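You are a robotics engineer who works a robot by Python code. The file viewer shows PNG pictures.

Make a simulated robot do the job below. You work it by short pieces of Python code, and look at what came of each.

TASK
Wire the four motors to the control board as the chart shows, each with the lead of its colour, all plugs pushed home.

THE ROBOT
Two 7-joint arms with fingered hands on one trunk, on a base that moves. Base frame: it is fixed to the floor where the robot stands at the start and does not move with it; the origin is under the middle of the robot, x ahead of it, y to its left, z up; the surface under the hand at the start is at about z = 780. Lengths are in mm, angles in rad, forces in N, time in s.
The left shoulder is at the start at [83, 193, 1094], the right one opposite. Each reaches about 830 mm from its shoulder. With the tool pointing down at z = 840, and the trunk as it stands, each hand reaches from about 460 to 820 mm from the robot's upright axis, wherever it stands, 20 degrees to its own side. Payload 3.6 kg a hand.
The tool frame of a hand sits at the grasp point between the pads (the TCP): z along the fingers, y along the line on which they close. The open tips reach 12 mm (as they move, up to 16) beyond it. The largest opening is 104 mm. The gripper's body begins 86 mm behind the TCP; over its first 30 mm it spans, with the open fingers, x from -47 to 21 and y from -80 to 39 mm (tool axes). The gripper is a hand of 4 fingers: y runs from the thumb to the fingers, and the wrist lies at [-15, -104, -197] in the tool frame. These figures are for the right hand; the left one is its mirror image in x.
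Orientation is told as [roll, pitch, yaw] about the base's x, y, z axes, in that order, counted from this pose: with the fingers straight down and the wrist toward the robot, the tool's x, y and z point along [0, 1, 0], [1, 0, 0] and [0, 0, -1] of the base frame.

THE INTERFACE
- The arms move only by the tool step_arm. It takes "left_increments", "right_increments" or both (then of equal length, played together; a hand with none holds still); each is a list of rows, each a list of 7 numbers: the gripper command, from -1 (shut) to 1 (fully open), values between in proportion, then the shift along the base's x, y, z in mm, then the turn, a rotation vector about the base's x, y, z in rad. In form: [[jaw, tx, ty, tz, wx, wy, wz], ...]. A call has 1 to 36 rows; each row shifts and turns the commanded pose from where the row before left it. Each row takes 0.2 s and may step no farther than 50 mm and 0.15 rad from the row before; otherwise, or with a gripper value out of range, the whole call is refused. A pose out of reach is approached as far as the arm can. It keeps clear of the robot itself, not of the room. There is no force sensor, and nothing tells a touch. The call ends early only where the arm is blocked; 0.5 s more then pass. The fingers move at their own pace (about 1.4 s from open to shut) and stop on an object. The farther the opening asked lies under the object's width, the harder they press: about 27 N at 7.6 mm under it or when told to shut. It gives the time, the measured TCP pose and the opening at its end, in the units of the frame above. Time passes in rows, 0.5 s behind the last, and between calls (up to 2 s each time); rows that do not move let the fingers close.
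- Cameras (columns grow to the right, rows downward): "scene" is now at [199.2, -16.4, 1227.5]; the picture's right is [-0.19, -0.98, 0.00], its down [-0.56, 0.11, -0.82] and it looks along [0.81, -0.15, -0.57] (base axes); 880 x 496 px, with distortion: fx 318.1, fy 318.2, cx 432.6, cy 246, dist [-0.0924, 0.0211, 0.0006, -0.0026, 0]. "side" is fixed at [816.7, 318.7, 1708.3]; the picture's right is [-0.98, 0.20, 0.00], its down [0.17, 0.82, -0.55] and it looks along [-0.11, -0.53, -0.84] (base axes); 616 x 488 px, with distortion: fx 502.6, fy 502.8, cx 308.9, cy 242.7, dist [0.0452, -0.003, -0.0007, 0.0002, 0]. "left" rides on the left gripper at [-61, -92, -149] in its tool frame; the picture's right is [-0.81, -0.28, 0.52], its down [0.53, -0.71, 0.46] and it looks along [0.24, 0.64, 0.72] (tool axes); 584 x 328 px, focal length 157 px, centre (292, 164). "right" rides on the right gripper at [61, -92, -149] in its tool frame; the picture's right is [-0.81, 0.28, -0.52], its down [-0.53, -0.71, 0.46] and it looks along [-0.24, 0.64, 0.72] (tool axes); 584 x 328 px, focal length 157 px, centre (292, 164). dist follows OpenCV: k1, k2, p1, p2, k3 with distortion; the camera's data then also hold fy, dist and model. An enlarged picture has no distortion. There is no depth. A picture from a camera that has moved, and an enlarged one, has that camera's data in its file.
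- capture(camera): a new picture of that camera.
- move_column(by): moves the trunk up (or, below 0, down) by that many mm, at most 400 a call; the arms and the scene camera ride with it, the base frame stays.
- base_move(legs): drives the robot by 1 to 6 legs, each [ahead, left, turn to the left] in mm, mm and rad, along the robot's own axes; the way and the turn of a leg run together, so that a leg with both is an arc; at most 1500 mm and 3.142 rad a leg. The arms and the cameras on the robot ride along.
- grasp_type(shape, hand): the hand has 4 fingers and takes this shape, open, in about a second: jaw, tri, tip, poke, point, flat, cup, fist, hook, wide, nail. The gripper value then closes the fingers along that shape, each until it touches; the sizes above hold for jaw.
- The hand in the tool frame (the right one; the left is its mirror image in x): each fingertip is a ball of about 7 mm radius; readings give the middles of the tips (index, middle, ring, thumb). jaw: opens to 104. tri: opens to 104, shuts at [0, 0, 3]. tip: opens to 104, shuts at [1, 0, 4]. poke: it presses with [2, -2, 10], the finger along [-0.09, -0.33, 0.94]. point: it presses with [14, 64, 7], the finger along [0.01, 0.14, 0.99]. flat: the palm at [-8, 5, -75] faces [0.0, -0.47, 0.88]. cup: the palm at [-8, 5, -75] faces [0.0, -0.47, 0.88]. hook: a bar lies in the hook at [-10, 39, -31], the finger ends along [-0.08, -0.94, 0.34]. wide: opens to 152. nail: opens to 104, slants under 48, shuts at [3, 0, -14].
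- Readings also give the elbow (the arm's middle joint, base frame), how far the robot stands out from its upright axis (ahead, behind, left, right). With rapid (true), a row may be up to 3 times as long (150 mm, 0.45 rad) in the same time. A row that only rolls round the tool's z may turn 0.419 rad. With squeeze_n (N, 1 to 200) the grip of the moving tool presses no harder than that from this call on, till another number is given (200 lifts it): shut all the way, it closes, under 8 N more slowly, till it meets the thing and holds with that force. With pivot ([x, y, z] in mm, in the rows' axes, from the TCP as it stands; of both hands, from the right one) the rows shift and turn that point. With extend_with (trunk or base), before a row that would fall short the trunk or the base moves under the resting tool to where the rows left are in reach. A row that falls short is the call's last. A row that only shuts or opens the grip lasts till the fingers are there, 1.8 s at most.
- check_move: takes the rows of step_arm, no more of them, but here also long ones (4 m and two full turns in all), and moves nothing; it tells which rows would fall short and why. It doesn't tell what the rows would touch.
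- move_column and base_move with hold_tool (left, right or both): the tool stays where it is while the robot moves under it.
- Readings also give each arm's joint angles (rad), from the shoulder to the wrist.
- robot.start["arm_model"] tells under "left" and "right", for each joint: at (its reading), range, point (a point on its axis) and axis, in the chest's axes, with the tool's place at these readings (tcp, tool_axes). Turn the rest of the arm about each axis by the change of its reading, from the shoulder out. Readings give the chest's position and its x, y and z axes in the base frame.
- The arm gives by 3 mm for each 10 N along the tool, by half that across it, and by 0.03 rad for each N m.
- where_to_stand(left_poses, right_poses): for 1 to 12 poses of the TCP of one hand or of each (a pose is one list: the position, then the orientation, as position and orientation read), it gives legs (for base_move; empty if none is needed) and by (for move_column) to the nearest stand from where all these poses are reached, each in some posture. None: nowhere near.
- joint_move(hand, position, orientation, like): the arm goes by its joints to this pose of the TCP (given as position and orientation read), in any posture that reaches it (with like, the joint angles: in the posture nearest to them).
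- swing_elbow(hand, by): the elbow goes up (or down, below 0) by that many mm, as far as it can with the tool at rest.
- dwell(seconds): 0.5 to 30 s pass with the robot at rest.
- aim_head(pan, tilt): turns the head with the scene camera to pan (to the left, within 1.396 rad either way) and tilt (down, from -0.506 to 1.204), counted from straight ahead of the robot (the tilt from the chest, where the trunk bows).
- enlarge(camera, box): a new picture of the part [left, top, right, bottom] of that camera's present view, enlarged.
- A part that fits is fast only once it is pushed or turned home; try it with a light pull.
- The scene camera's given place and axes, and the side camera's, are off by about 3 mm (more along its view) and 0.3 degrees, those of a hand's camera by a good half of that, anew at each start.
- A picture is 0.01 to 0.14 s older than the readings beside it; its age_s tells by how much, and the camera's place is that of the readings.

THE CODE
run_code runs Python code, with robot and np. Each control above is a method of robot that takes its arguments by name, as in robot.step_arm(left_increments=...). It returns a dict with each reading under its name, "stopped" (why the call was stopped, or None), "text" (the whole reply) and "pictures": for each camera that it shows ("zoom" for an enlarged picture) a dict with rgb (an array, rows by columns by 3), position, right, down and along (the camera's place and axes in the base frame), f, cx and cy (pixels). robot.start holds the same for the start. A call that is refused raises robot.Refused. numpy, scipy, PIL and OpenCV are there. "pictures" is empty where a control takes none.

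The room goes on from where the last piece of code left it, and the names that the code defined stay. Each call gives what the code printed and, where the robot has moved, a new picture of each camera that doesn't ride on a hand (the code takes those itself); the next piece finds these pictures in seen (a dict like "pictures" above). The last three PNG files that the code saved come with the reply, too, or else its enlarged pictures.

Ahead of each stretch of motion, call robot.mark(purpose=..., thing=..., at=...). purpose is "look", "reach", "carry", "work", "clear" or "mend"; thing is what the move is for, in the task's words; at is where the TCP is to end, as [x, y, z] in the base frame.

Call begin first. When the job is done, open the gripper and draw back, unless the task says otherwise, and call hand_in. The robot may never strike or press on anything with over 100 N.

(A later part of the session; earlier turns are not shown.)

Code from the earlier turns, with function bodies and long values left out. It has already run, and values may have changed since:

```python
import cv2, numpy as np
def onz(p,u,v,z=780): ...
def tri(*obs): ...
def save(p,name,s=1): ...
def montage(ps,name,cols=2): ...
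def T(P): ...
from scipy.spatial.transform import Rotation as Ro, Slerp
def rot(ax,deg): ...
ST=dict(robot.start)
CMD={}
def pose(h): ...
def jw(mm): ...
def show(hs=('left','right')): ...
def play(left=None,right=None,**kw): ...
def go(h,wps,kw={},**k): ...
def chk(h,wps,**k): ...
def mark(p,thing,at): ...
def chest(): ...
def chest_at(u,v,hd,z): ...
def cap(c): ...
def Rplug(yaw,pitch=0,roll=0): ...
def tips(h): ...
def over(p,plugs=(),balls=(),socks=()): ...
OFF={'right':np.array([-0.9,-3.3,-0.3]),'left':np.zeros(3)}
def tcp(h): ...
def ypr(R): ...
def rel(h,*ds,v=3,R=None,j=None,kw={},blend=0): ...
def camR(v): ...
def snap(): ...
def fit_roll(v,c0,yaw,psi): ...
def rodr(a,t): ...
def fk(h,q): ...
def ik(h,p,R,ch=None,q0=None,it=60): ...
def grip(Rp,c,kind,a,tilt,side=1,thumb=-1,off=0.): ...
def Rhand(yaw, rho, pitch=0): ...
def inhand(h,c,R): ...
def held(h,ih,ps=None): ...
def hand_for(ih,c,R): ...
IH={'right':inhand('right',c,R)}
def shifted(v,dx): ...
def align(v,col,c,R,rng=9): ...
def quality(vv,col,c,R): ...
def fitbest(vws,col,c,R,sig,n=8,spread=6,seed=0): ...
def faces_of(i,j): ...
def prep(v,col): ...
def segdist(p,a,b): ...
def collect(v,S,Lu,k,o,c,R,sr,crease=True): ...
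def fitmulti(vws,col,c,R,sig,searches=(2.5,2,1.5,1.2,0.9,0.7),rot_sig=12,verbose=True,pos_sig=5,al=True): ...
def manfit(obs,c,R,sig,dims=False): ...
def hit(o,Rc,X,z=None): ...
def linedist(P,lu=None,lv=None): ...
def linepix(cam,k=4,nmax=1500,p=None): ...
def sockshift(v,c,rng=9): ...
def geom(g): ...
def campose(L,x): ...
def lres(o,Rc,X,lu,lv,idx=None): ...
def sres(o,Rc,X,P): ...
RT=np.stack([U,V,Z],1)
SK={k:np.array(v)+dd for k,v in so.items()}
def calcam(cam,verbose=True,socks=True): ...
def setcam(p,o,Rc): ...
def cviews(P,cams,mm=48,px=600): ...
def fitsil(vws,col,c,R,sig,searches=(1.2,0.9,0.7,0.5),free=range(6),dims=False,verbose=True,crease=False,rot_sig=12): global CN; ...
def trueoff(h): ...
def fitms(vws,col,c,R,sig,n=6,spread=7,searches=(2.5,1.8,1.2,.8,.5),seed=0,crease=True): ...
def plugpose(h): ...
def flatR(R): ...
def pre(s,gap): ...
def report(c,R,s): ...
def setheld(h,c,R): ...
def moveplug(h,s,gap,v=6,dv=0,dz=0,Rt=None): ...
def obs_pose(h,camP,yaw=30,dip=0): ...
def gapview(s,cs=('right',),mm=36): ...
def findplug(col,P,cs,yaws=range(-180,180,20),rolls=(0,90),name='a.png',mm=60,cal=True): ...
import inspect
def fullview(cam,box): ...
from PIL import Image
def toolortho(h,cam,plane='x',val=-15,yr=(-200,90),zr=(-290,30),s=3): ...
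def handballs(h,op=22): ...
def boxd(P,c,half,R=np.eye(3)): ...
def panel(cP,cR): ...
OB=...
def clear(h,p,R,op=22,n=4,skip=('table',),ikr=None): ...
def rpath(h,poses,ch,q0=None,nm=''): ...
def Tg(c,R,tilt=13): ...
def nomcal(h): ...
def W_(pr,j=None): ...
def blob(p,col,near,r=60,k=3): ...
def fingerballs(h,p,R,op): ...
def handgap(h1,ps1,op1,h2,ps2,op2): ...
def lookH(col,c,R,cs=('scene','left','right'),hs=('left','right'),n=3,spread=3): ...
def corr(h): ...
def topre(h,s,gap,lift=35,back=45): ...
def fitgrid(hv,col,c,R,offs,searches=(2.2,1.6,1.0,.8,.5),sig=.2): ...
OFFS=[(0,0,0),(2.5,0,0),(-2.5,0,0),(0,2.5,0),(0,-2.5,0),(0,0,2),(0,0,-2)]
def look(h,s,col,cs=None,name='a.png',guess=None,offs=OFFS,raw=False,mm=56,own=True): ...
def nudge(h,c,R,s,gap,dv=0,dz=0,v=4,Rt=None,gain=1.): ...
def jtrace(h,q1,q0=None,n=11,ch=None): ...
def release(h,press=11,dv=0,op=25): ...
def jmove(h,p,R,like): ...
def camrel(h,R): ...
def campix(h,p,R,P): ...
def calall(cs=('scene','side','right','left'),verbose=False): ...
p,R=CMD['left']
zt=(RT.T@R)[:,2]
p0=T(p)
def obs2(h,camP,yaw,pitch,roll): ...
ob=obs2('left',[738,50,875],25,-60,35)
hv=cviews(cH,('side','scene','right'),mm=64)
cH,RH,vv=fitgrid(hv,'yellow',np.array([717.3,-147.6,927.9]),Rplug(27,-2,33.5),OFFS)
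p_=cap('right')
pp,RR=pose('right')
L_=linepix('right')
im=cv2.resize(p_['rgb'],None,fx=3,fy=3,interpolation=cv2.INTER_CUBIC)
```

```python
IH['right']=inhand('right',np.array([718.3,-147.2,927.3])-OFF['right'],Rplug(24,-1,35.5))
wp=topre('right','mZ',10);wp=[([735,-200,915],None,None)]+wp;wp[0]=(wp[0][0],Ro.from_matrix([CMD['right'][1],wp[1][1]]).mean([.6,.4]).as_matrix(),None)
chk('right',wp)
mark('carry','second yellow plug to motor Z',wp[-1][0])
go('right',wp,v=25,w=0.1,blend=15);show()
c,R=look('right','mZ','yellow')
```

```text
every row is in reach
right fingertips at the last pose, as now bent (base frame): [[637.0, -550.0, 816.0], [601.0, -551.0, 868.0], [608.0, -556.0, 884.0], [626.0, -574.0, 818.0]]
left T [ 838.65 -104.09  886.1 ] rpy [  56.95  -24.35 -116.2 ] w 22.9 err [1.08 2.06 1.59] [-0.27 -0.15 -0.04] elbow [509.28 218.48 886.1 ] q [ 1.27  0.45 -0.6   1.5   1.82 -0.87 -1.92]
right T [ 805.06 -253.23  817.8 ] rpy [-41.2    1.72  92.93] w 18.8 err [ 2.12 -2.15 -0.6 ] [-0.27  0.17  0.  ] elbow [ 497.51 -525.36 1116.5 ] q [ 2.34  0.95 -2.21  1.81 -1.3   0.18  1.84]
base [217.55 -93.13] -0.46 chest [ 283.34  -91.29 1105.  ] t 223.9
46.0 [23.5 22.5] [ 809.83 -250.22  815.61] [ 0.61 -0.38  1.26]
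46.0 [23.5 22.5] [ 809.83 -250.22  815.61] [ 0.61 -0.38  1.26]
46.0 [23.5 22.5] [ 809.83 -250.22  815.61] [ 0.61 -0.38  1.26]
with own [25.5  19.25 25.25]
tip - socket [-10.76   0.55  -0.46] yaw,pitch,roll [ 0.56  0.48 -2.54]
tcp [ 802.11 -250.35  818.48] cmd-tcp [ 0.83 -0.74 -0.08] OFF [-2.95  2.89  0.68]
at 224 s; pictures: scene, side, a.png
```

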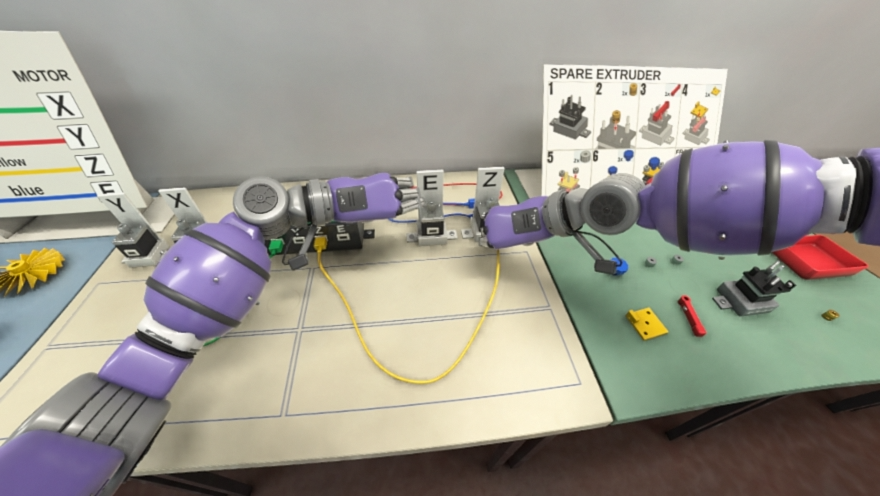

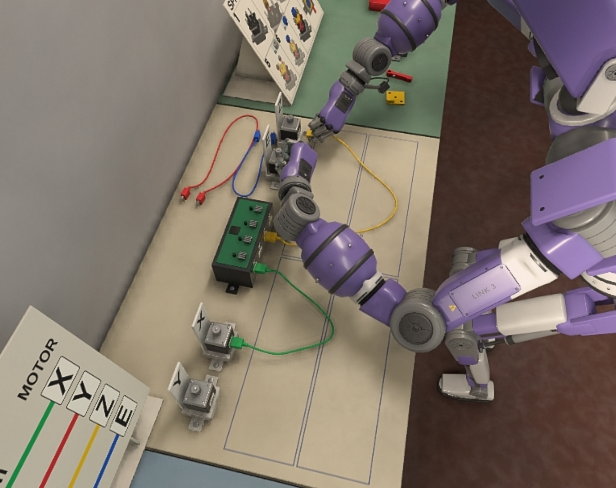

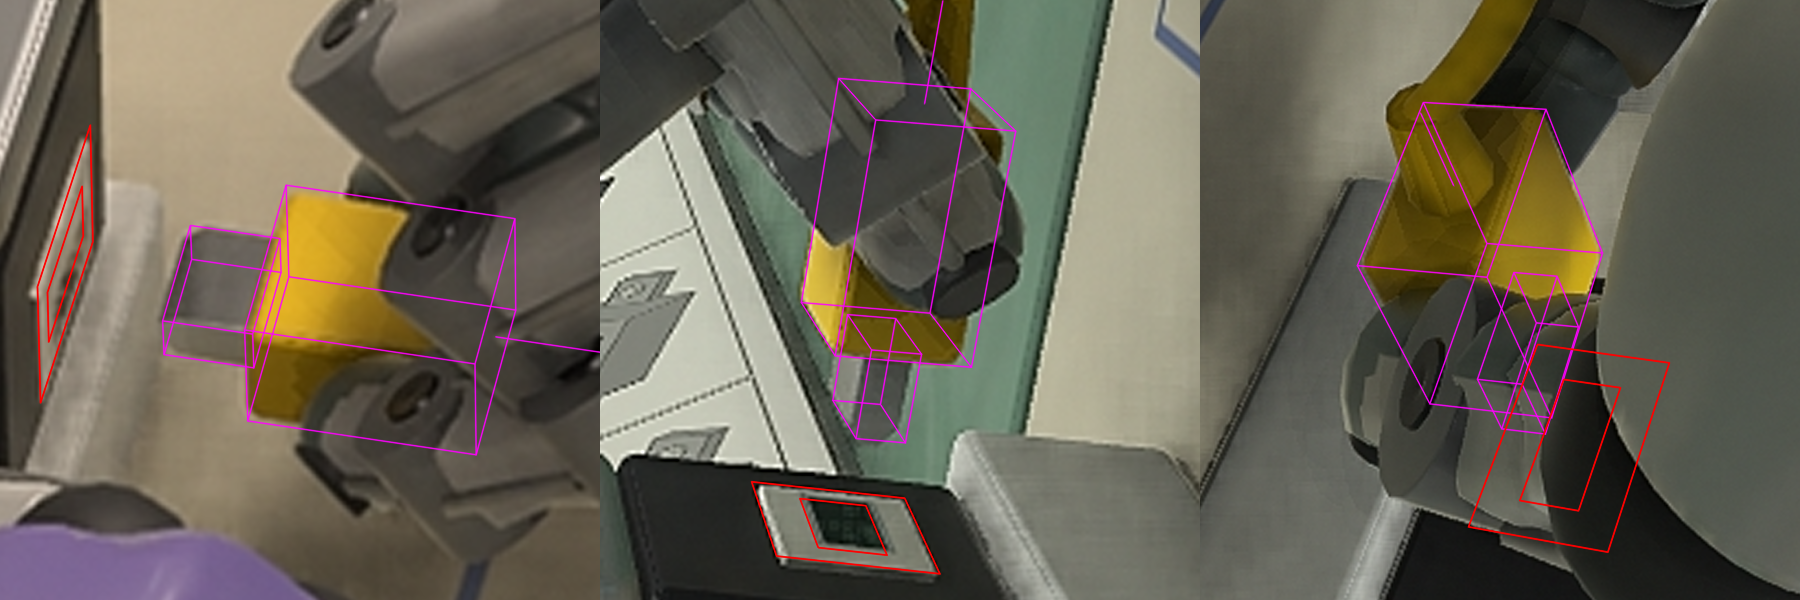

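```python
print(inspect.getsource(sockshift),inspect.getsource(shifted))
for cam in('side','left'):
    v=cviews(SK['mZ'],(cam,),mm=50,px=400)[0];d,sc_=sockshift(v,SK['mZ'],3);print(cam,d/8,sc_)
vs=[cviews(SK[s],('side',),mm=36,px=450)[0] for s in('mZ','bE','bY','mY')]
montage([over(v,socks=[SK[s]]) for v,s in zip(vs,('mZ','bE','bY','mY'))]+vs,'a.png',4)
```

```text
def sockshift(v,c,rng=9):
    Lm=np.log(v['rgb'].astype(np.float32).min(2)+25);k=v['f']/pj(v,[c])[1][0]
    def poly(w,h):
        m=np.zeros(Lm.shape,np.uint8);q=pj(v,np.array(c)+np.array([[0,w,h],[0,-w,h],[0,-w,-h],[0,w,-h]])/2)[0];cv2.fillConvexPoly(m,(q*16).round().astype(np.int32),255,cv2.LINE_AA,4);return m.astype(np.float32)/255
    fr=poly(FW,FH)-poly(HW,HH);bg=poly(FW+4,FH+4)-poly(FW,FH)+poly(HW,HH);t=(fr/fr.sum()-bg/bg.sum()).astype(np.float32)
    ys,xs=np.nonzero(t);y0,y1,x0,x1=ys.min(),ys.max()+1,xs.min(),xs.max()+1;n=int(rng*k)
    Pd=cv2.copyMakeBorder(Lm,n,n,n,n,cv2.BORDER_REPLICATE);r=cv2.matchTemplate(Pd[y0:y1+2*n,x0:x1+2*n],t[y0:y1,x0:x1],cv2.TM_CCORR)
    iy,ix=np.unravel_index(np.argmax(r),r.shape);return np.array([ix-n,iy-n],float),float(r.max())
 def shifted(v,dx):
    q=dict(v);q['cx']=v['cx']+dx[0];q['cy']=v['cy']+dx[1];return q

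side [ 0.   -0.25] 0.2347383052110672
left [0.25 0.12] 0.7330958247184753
at 224 s; pictures: a.png
```

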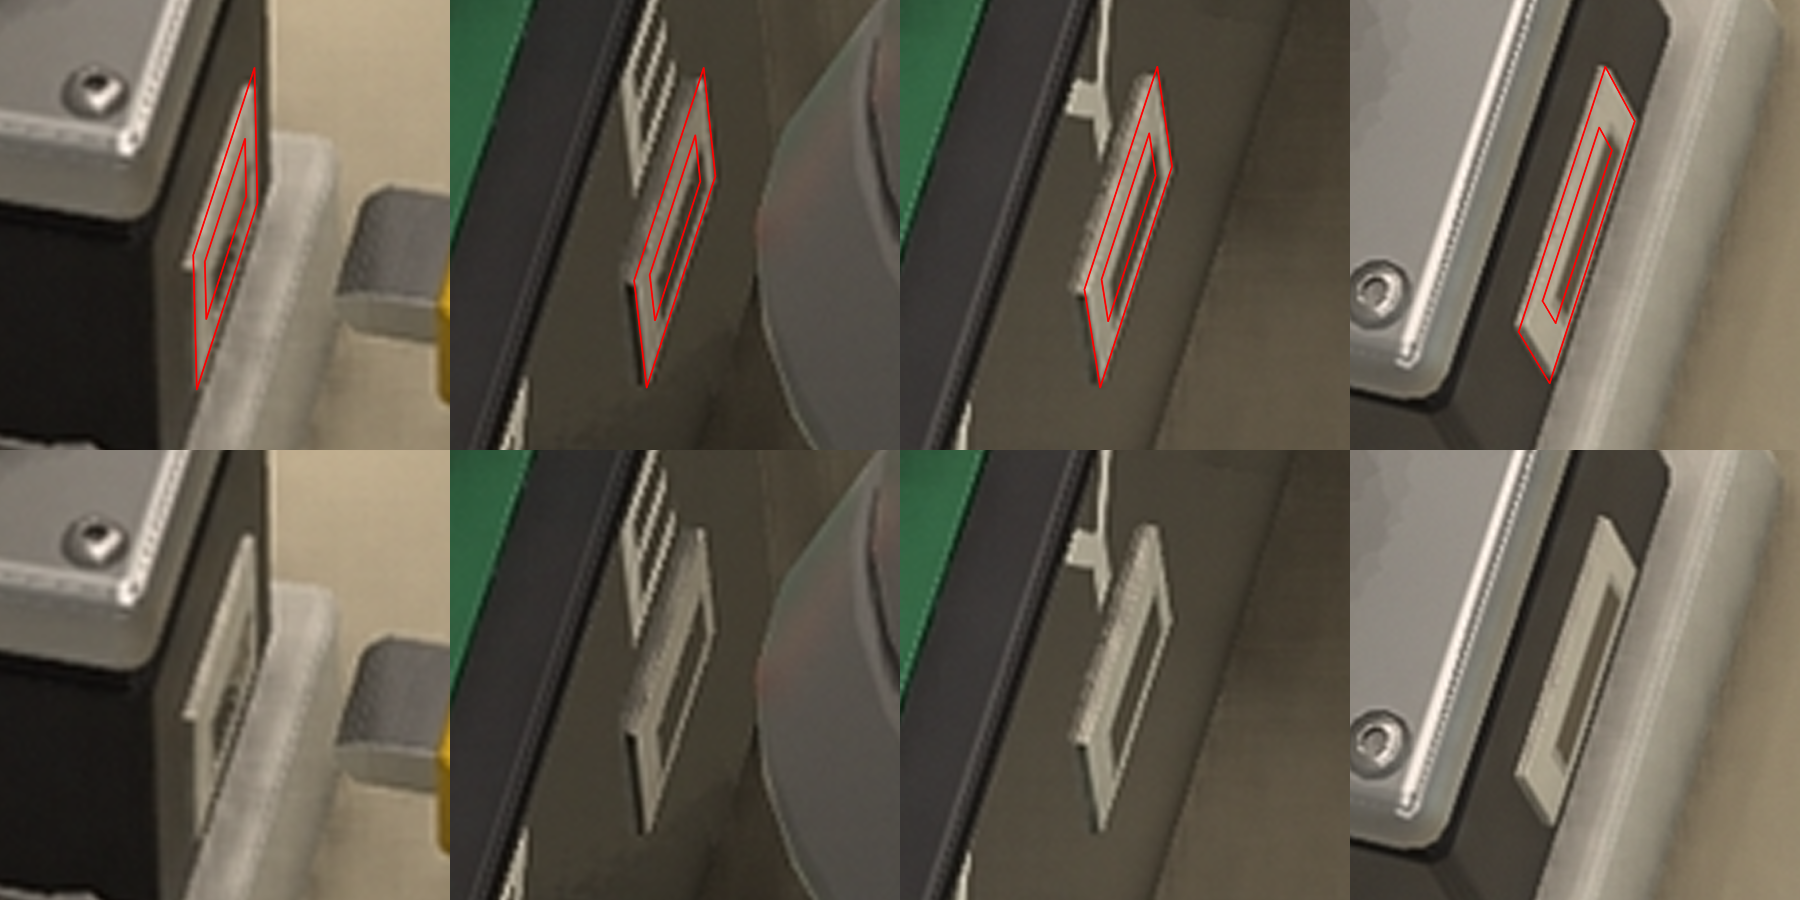

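```python
nudge('right',c+[0,0,0.15],Rplug(0.5,0,-0.6),'mZ',2.0,dv=0.2,dz=-0.1);show(['right'])
c,R=look('right','mZ','yellow')
```

```text
right T [ 814.69 -254.18  817.6 ] rpy [-41.31   1.15  92.3 ] w 18.8 err [ 2.99 -2.97 -0.85] [-0.29  0.09 -0.12] elbow [ 499.39 -523.43 1110.2 ] q [ 2.3   0.94 -2.16  1.78 -1.26  0.2   1.8 ]
base [217.55 -93.13] -0.46 chest [ 283.33  -91.51 1105.  ] t 225.1
44.75 [24.25 20.5 ] [ 818.69 -250.7   815.95] [ 1.88 -0.86  0.49]
44.75 [24.25 20.5 ] [ 818.69 -250.7   815.95] [ 1.89 -0.86  0.5 ]
44.75 [24.25 20.5 ] [ 818.69 -250.7   815.95] [ 1.88 -0.86  0.49]
with own [24.75 19.5  20.5 ]
tip - socket [-1.97  0.49 -0.01] yaw,pitch,roll [ 1.35  0.24 -4.02]
tcp [ 810.89 -250.41  819.02] cmd-tcp [ 0.81 -0.8  -0.57] OFF [-3.8   3.77  1.42]
at 225 s; pictures: scene, side, a.png
```

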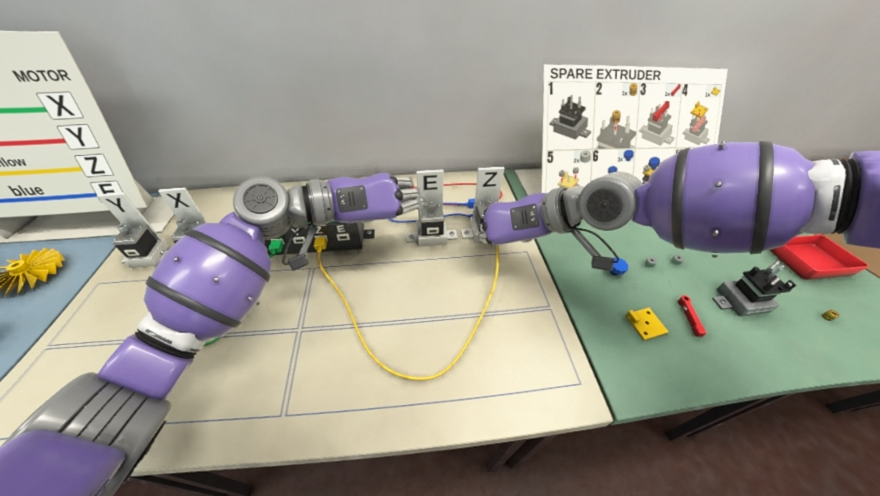

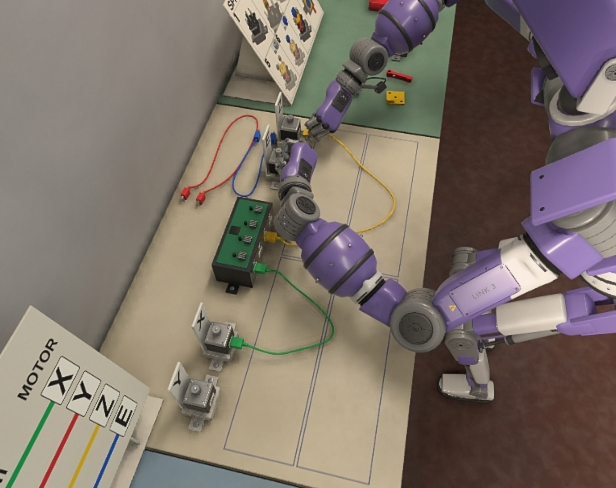

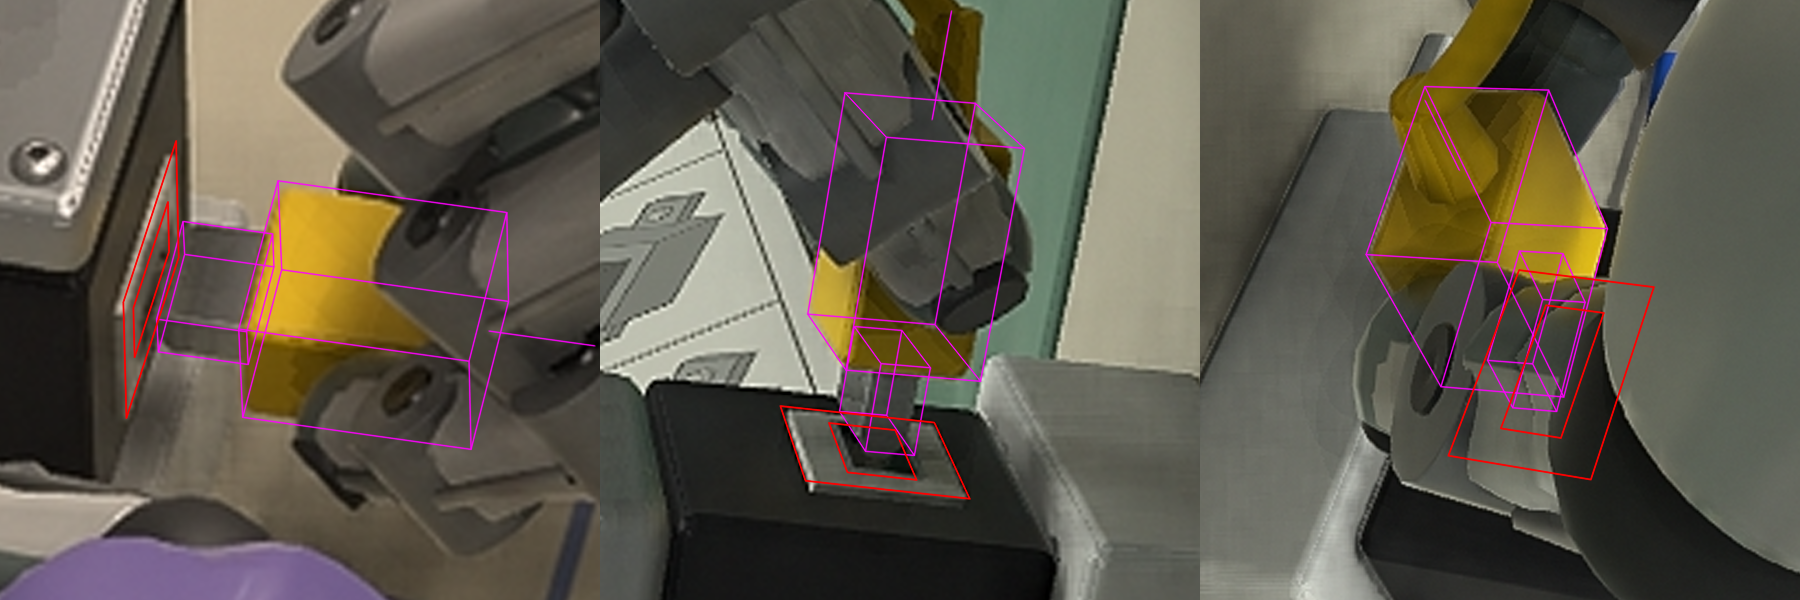

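```python
mark('work','second yellow plug into motor Z',tcp('right')+[10.5,0,0]);U0=T(CMD['right'][0])+[10.4,0,0]
rel('right',[8.5,-0.4,-0.3],v=2.5);show(['right'])
c,R=look('right','mZ','yellow',guess=(c+[3.5,0,0.2],np.eye(3)),own=False,raw=True)
```

```text
right T [ 818.89 -252.3   819.1 ] rpy [-41.08   1.15  92.53] w 18.8 err [-1.31 -0.69  0.95] [-0.3   0.31  0.1 ] elbow [ 505.08 -521.21 1106.8 ] q [ 2.27  0.94 -2.12  1.75 -1.22  0.23  1.75]
base [217.46 -93.17] -0.46 chest [ 282.91  -91.81 1105.9 ] t 226.5
41.5 [23.25 18.25] [ 823.02 -250.36  814.58] [ 0.31 -1.34  2.9 ]
41.5 [23.25 18.25] [ 823.02 -250.36  814.58] [ 0.31 -1.35  2.9 ]
41.5 [23.25 18.25] [ 823.02 -250.36  814.58] [ 0.31 -1.35  2.9 ]
tip - socket [ 2.35  0.69 -0.52] yaw,pitch,roll [ 0.31 -1.34  2.9 ]
tcp [ 815.09 -248.53  820.52] cmd-tcp [ 5.11 -3.08 -2.37] OFF [-3.8   3.77  1.42]
at 226 s; pictures: scene, side, a.png
```

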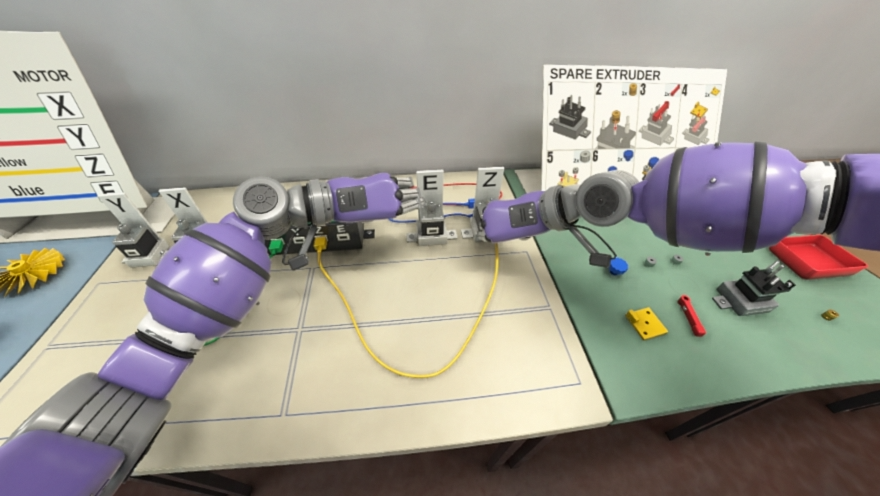

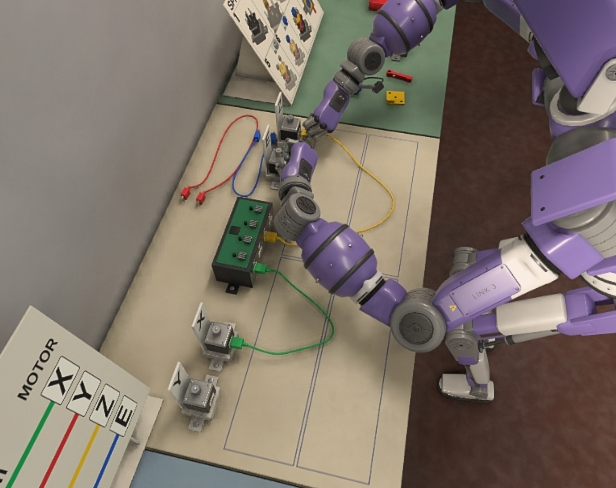

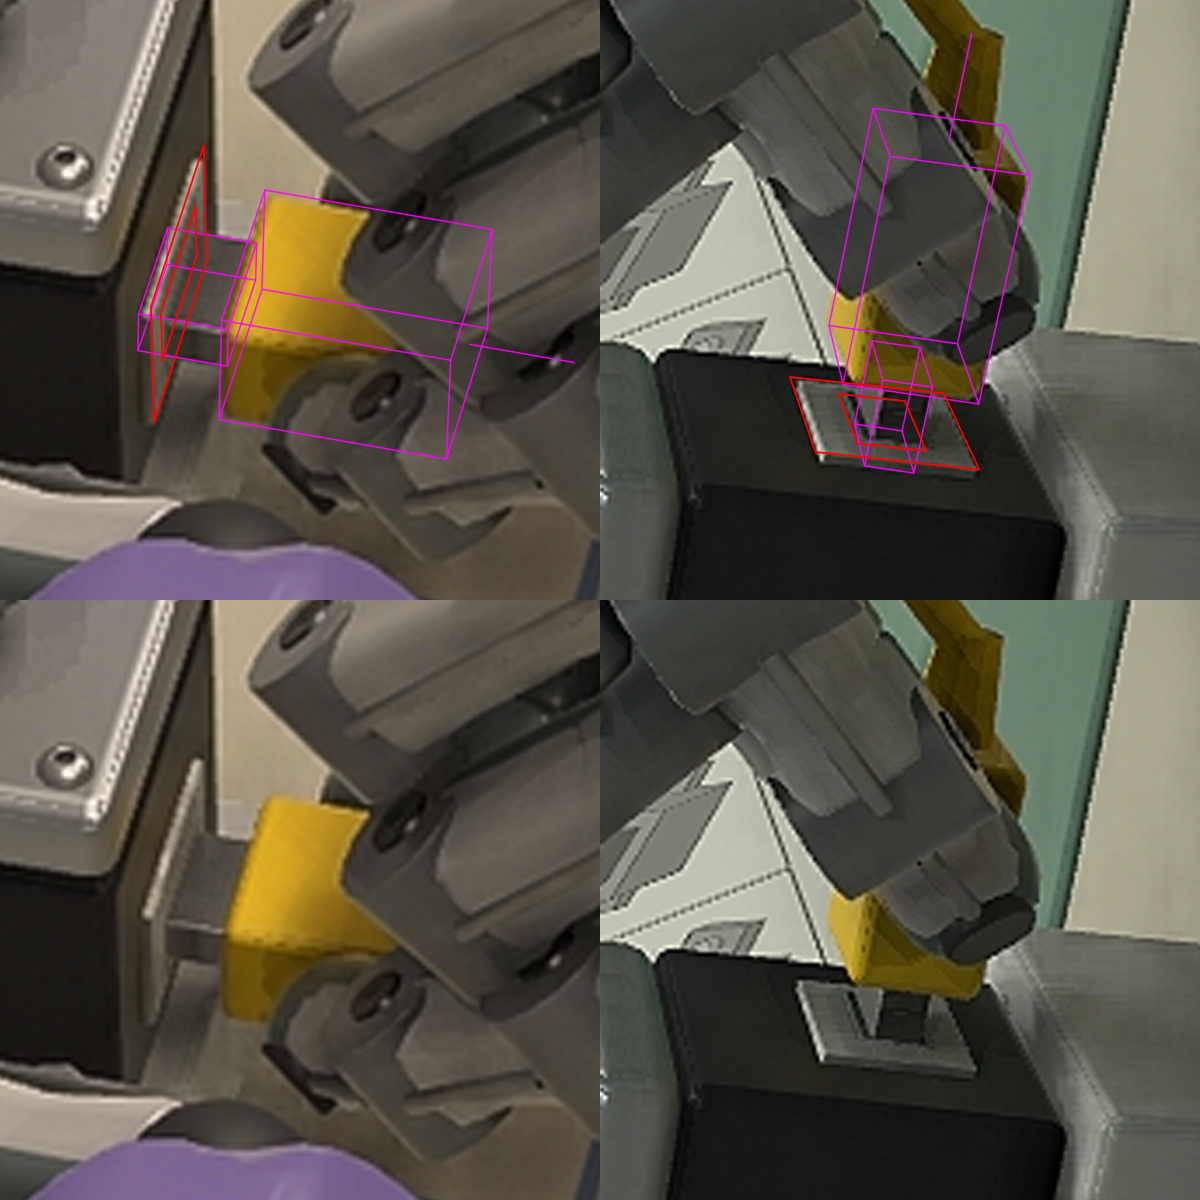

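```python
rel('right',[12,-0.8,0.2],v=2.5);show(['right'])
c,R=look('right','mZ','yellow',guess=(pre('mZ',-8),np.eye(3)),own=False,raw=True)
```

```text
right T [ 826.38 -252.89  817.4 ] rpy [-40.79   1.09  92.64] w 18.7 err [-5.81 -0.48 -0.95] [-0.25  0.6   0.21] elbow [ 506.69 -519.18 1096.6 ] q [ 2.23  0.93 -2.06  1.71 -1.17  0.27  1.69]
base [217.55 -93.13] -0.46 chest [ 282.83  -91.62 1104.6 ] t 228.2
39.75 [20.75 19.  ] [ 829.   -250.35  815.21] [ 1.72 -0.93  4.05]
39.75 [20.75 19.  ] [ 828.98 -250.29  815.24] [ 1.7  -1.04  4.01]
39.5 [20.75 18.75] [ 828.99 -250.35  815.2 ] [ 1.7  -0.93  4.11]
tip - socket [ 8.32  1.17 -0.03] yaw,pitch,roll [ 1.72 -0.93  4.05]
tcp [ 822.58 -249.12  818.82] cmd-tcp [ 9.61 -3.29 -0.47] OFF [-3.8   3.77  1.42]
at 228 s; pictures: scene, side, a.png
```

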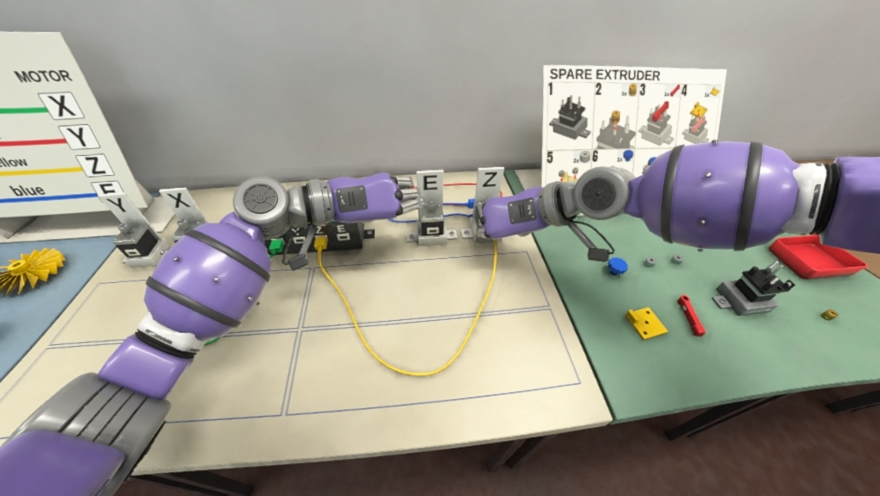

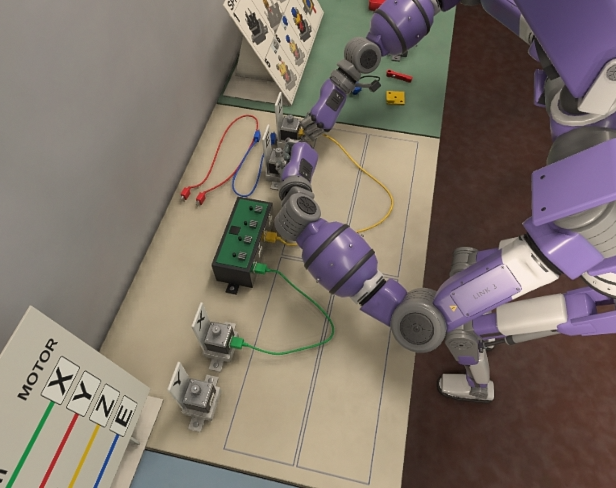

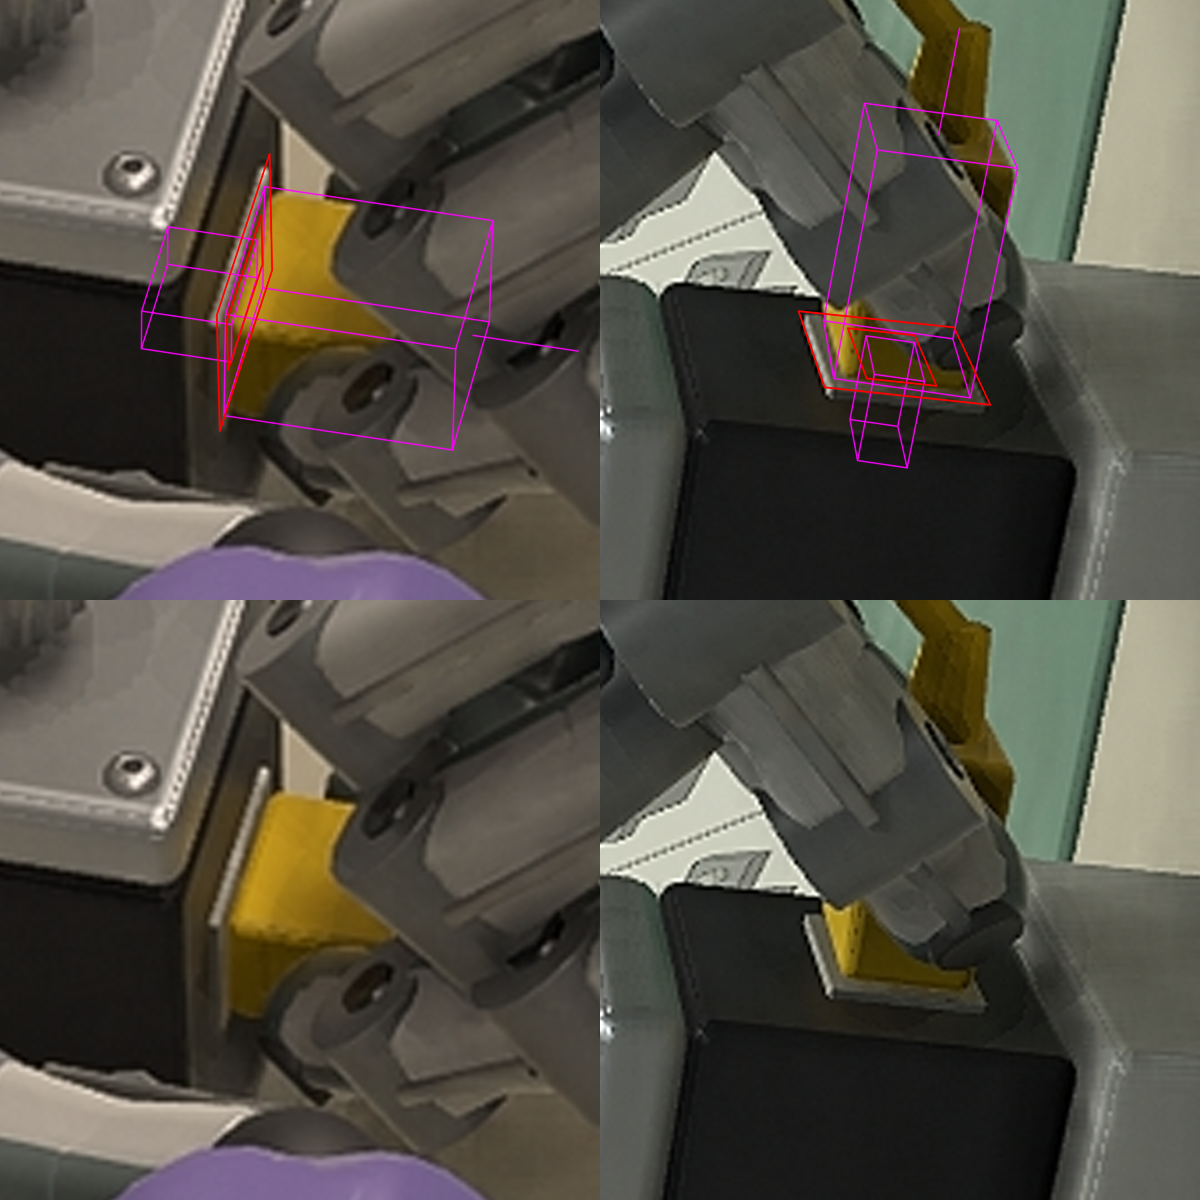

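```python
def pulltest(h,s,col,lag,dv=0):
    rel(h,[-(lag+3.5),-dv,0],v=4)
    return look(h,s,col,guess=(pre(s,-8.1),np.eye(3)),own=False,raw=True,offs=OFFS[:3])
def release(h,dv=0,op=28,press=9.5):
    rel(h,[press+3.5,dv,0],v=4);rel(h,[-(press-1.5),-dv*0.8,0],v=4)
    play(**{h:[[jw(op),0,0,0,0,0,0]]})
c,R=pulltest('right','mZ','yellow',10,-1.0)
```

```text
43.25 [23.75 19.5 ] [ 828.86 -250.6   815.65] [2.11 0.64 1.55]
43.25 [23.75 19.5 ] [ 828.87 -250.61  815.64] [2.18 0.63 1.48]
43.25 [23.75 19.5 ] [ 828.86 -250.6   815.65] [2.1  0.64 1.55]
tip - socket [ 8.18  1.05 -0.12] yaw,pitch,roll [2.11 0.64 1.55]
tcp [ 819.53 -249.39  821.02] cmd-tcp [-0.83 -2.02 -2.67] OFF [-3.8   3.77  1.42]
at 230 s; pictures: scene, side, a.png
```

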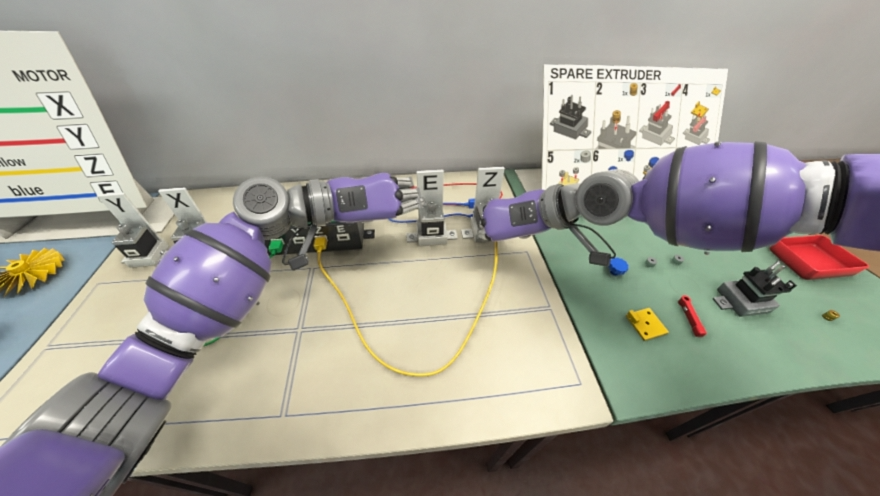

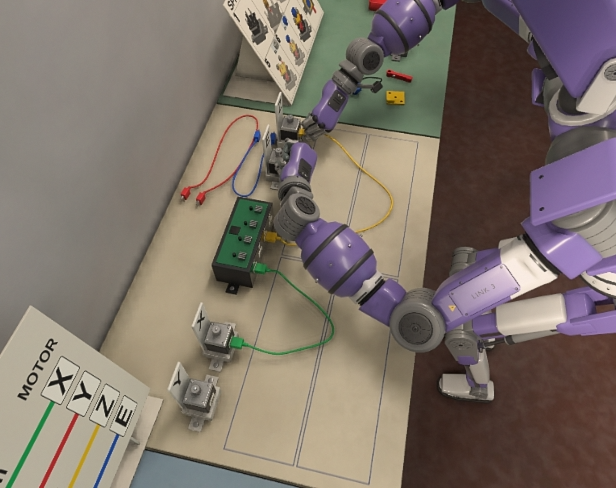

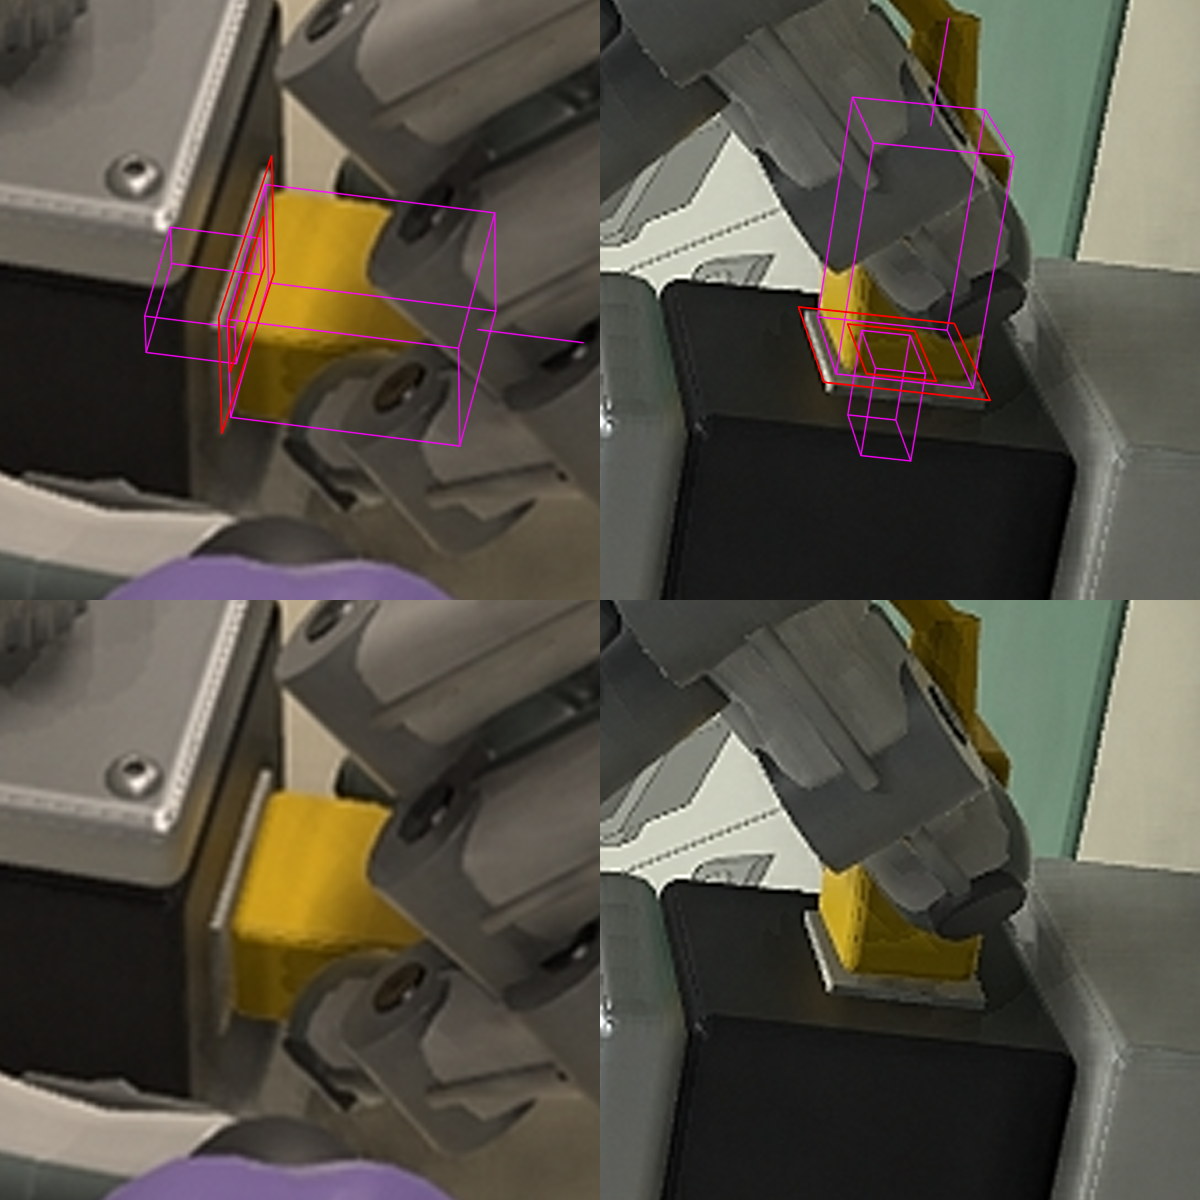

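```python
calall(('side','scene'))
zb=fullview('side',[205,0,335,150]);zc=fullview('scene',[480,50,740,240])
Image.fromarray(cv2.resize(zb['rgb'],None,fx=2,fy=2,interpolation=cv2.INTER_CUBIC)).save('b.png');save(zc,'c.png')
cb1,Rb1=findplug('blue',[947,-245,789],('side',),yaws=range(-120,-59,10),rolls=(90,),name='a.png',mm=80)
```

```text
48.5 [48.5] [ 947.03 -240.48  788.73] [-84.65  -1.44  90.95]
48.5 [48.5] [ 947.03 -240.48  788.73] [-84.65  -1.44  90.94]
48.5 [48.5] [ 947.03 -240.48  788.72] [-84.65  -1.44  90.95]
at 230 s; pictures: b.png, c.png, a.png
```

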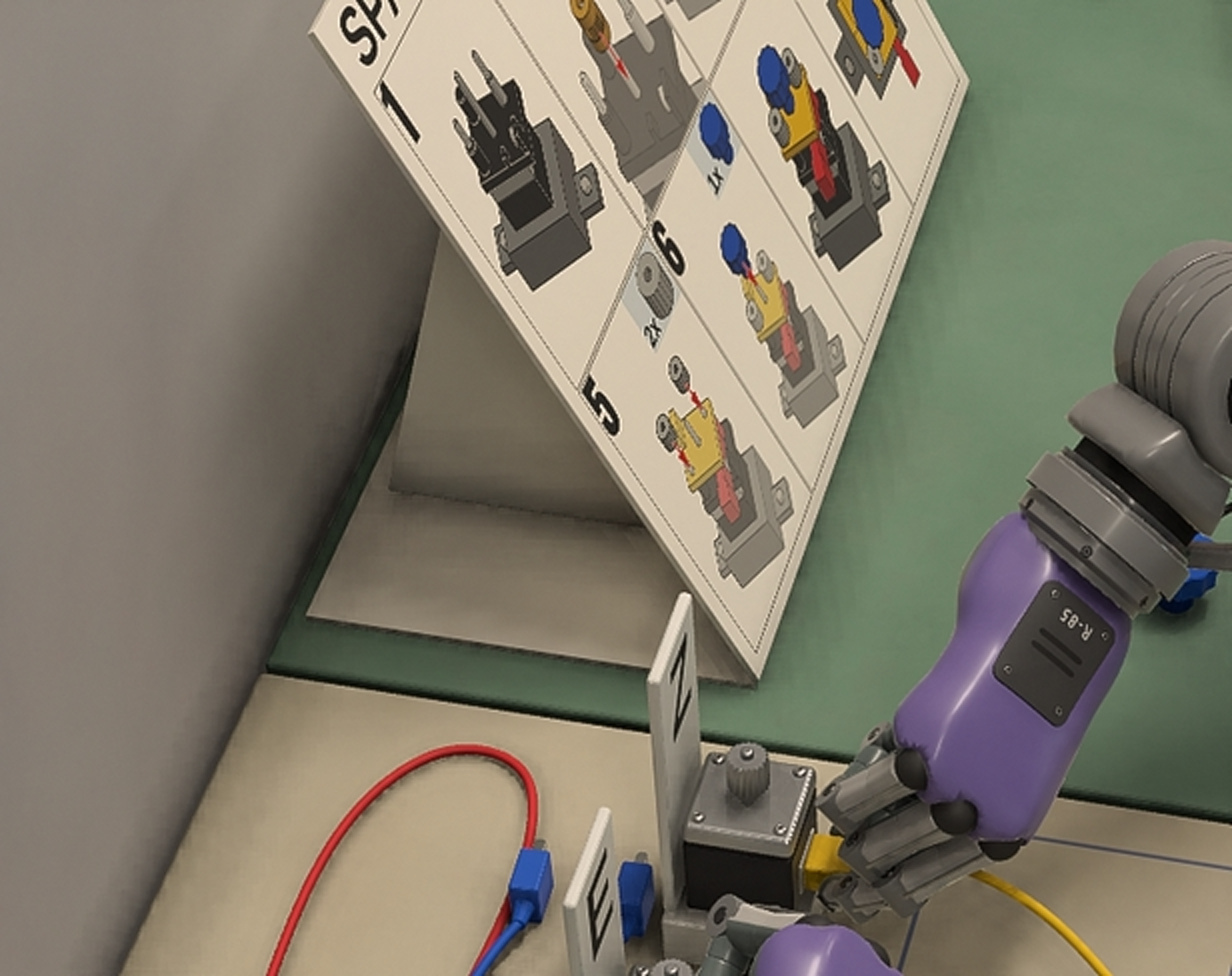

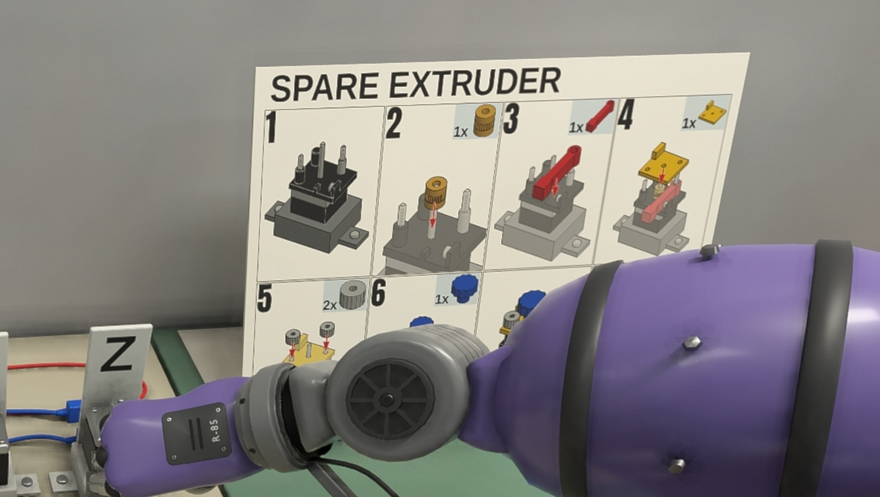

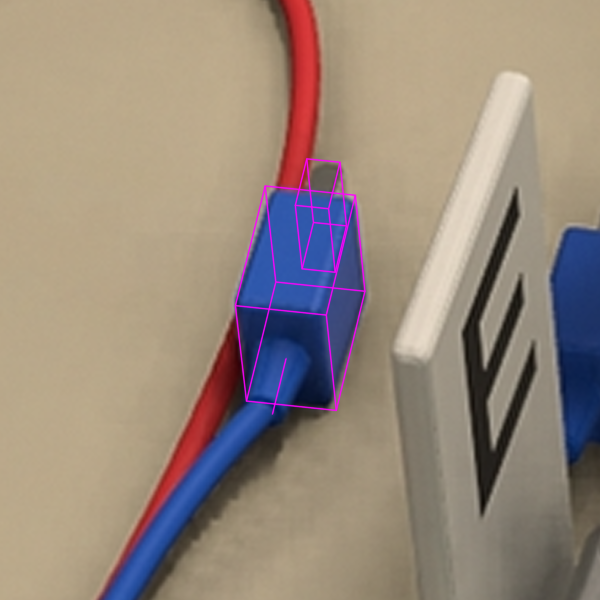

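```python
TLc,e=tri((zb,312/2,35/2),(zc,256,67));TLc=T(TLc);BLc=T(onz(zb,760/2,683/2,781));BRc=T(onz(zb,968/2,80/2,781));print(TLc,e,BLc,BRc)
wv=BRc-BLc;Wd=np.linalg.norm(wv);wv/=Wd;up=TLc-BLc;up-=wv*(up@wv);Lh=np.linalg.norm(up);up/=Lh;nn=np.cross(wv,up)
OB['chart2']=(BLc+wv*Wd/2+up*Lh/2+nn*np.sign(nn[0])*3,np.array([3,Wd/2,Lh/2]),np.stack([nn,wv,up],1))
print('red cable',[T(onz(zb,x/2,y/2,782)).round(1) for x,y in((533,800),(528,840),(505,905),(490,940))])
Rb=Rplug(-84.7,0,90);print(Rb.round(2))
for bv in(-93,-200):
  ch=chest_at(285,bv,0,1103)
  for tilt in(15,22,30):
    for lean in(0,6,12):
      p,R=grip(rot(Rb[:,0],-lean)@Rb,cb1,'T',5.5,tilt,1,1,off=2.2);k=ik('right',p,R,ch,[1.6,.4,-1,1.2,.9,-1.2,.7])
      print(bv,tilt,lean,(RT.T@R)[:,1].round(2),clear('right',p,R,ikr=k,n=3),k['err'],k['marg'],k['elbow'].round(0))
```

```text
[1039.68 -374.45 1043.58] [0.9682834648152886, 0.9682834648150092] [ 889.87 -376.84  781.  ] [ 891.49 -799.33  781.  ]
red cable [array([ 961. , -291.5,  782. ]), array([ 956.9, -269.9,  782. ]), array([ 956. , -234.4,  782. ]), array([ 956.5, -215.5,  782. ])]
[[ 0.09  0.   -1.  ]
 [-1.    0.   -0.09]
 [ 0.    1.    0.  ]]
-93 15 0 [ 1.    0.09 -0.  ] [(-15, 'labZ'), (14, 'motZ'), (53, 'chart2')] 0.0 0.99 [ 594. -455.  959.]
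-93 15 6 [ 0.99  0.09 -0.1 ] [(-6, 'labZ'), (19, 'motZ'), (52, 'chart2')] 0.0 0.92 [ 609. -444.  974.]
-93 15 12 [ 0.97  0.09 -0.21] [(7, 'labZ'), (25, 'motZ'), (52, 'chart2')] 0.0 0.85 [ 625. -429.  988.]
-93 22 0 [ 1.    0.09 -0.  ] [(-3, 'labZ'), (14, 'motZ'), (41, 'chart2')] 0.0 1.04 [ 586. -457.  949.]
-93 22 6 [ 0.99  0.09 -0.1 ] [(0, 'labZ'), (20, 'motZ'), (40, 'chart2')] 0.0 0.97 [ 602. -448.  965.]
-93 22 12 [ 0.97  0.09 -0.21] [(10, 'labZ'), (26, 'motZ'), (38, 'chart2')] 0.0 0.88 [ 618. -434.  979.]
-93 30 0 [ 1.    0.09 -0.  ] [(10, 'labZ'), (15, 'motZ'), (28, 'chart2')] 0.0 1.05 [ 579. -459.  941.]
-93 30 6 [ 0.99  0.09 -0.1 ] [(14, 'labZ'), (20, 'motZ'), (27, 'chart2')] 0.0 0.99 [ 594. -447.  950.]
-93 30 12 [ 0.97  0.09 -0.21] [(19, 'labZ'), (22, 'chart2'), (26, 'motZ')] 0.0 0.91 [ 611. -436.  967.]
-200 15 0 [ 1.    0.09 -0.  ] [(-15, 'labZ'), (14, 'motZ'), (53, 'chart2')] 0.0 0.85 [ 627. -505.  960.]
-200 15 6 [ 0.99  0.09 -0.1 ] [(-6, 'labZ'), (19, 'motZ'), (52, 'chart2')] 0.0 0.81 [ 639. -493.  974.]
-200 15 12 [ 0.97  0.09 -0.21] [(7, 'labZ'), (25, 'motZ'), (52, 'chart2')] 0.0 0.76 [ 650. -477.  989.]
-200 22 0 [ 1.    0.09 -0.  ] [(-3, 'labZ'), (14, 'motZ'), (41, 'chart2')] 0.0 0.87 [ 617. -512.  947.]
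-200 22 6 [ 0.99  0.09 -0.1 ] [(0, 'labZ'), (20, 'motZ'), (40, 'chart2')] 0.0 0.84 [ 630. -501.  963.]
-200 22 12 [ 0.97  0.09 -0.21] [(10, 'labZ'), (26, 'motZ'), (38, 'chart2')] 0.0 0.79 [ 642. -487.  977.]
-200 30 0 [ 1.    0.09 -0.  ] [(10, 'labZ'), (15, 'motZ'), (28, 'chart2')] 0.0 0.88 [ 606. -516.  933.]
-200 30 6 [ 0.99  0.09 -0.1 ] [(14, 'labZ'), (20, 'motZ'), (27, 'chart2')] 0.0 0.86 [ 620. -508.  949.]
-200 30 12 [ 0.97  0.09 -0.21] [(19, 'labZ'), (22, 'chart2'), (26, 'motZ')] 0.0 0.81 [ 633. -495.  963.]
at 230 s; pictures: none, as the robot has not moved
```

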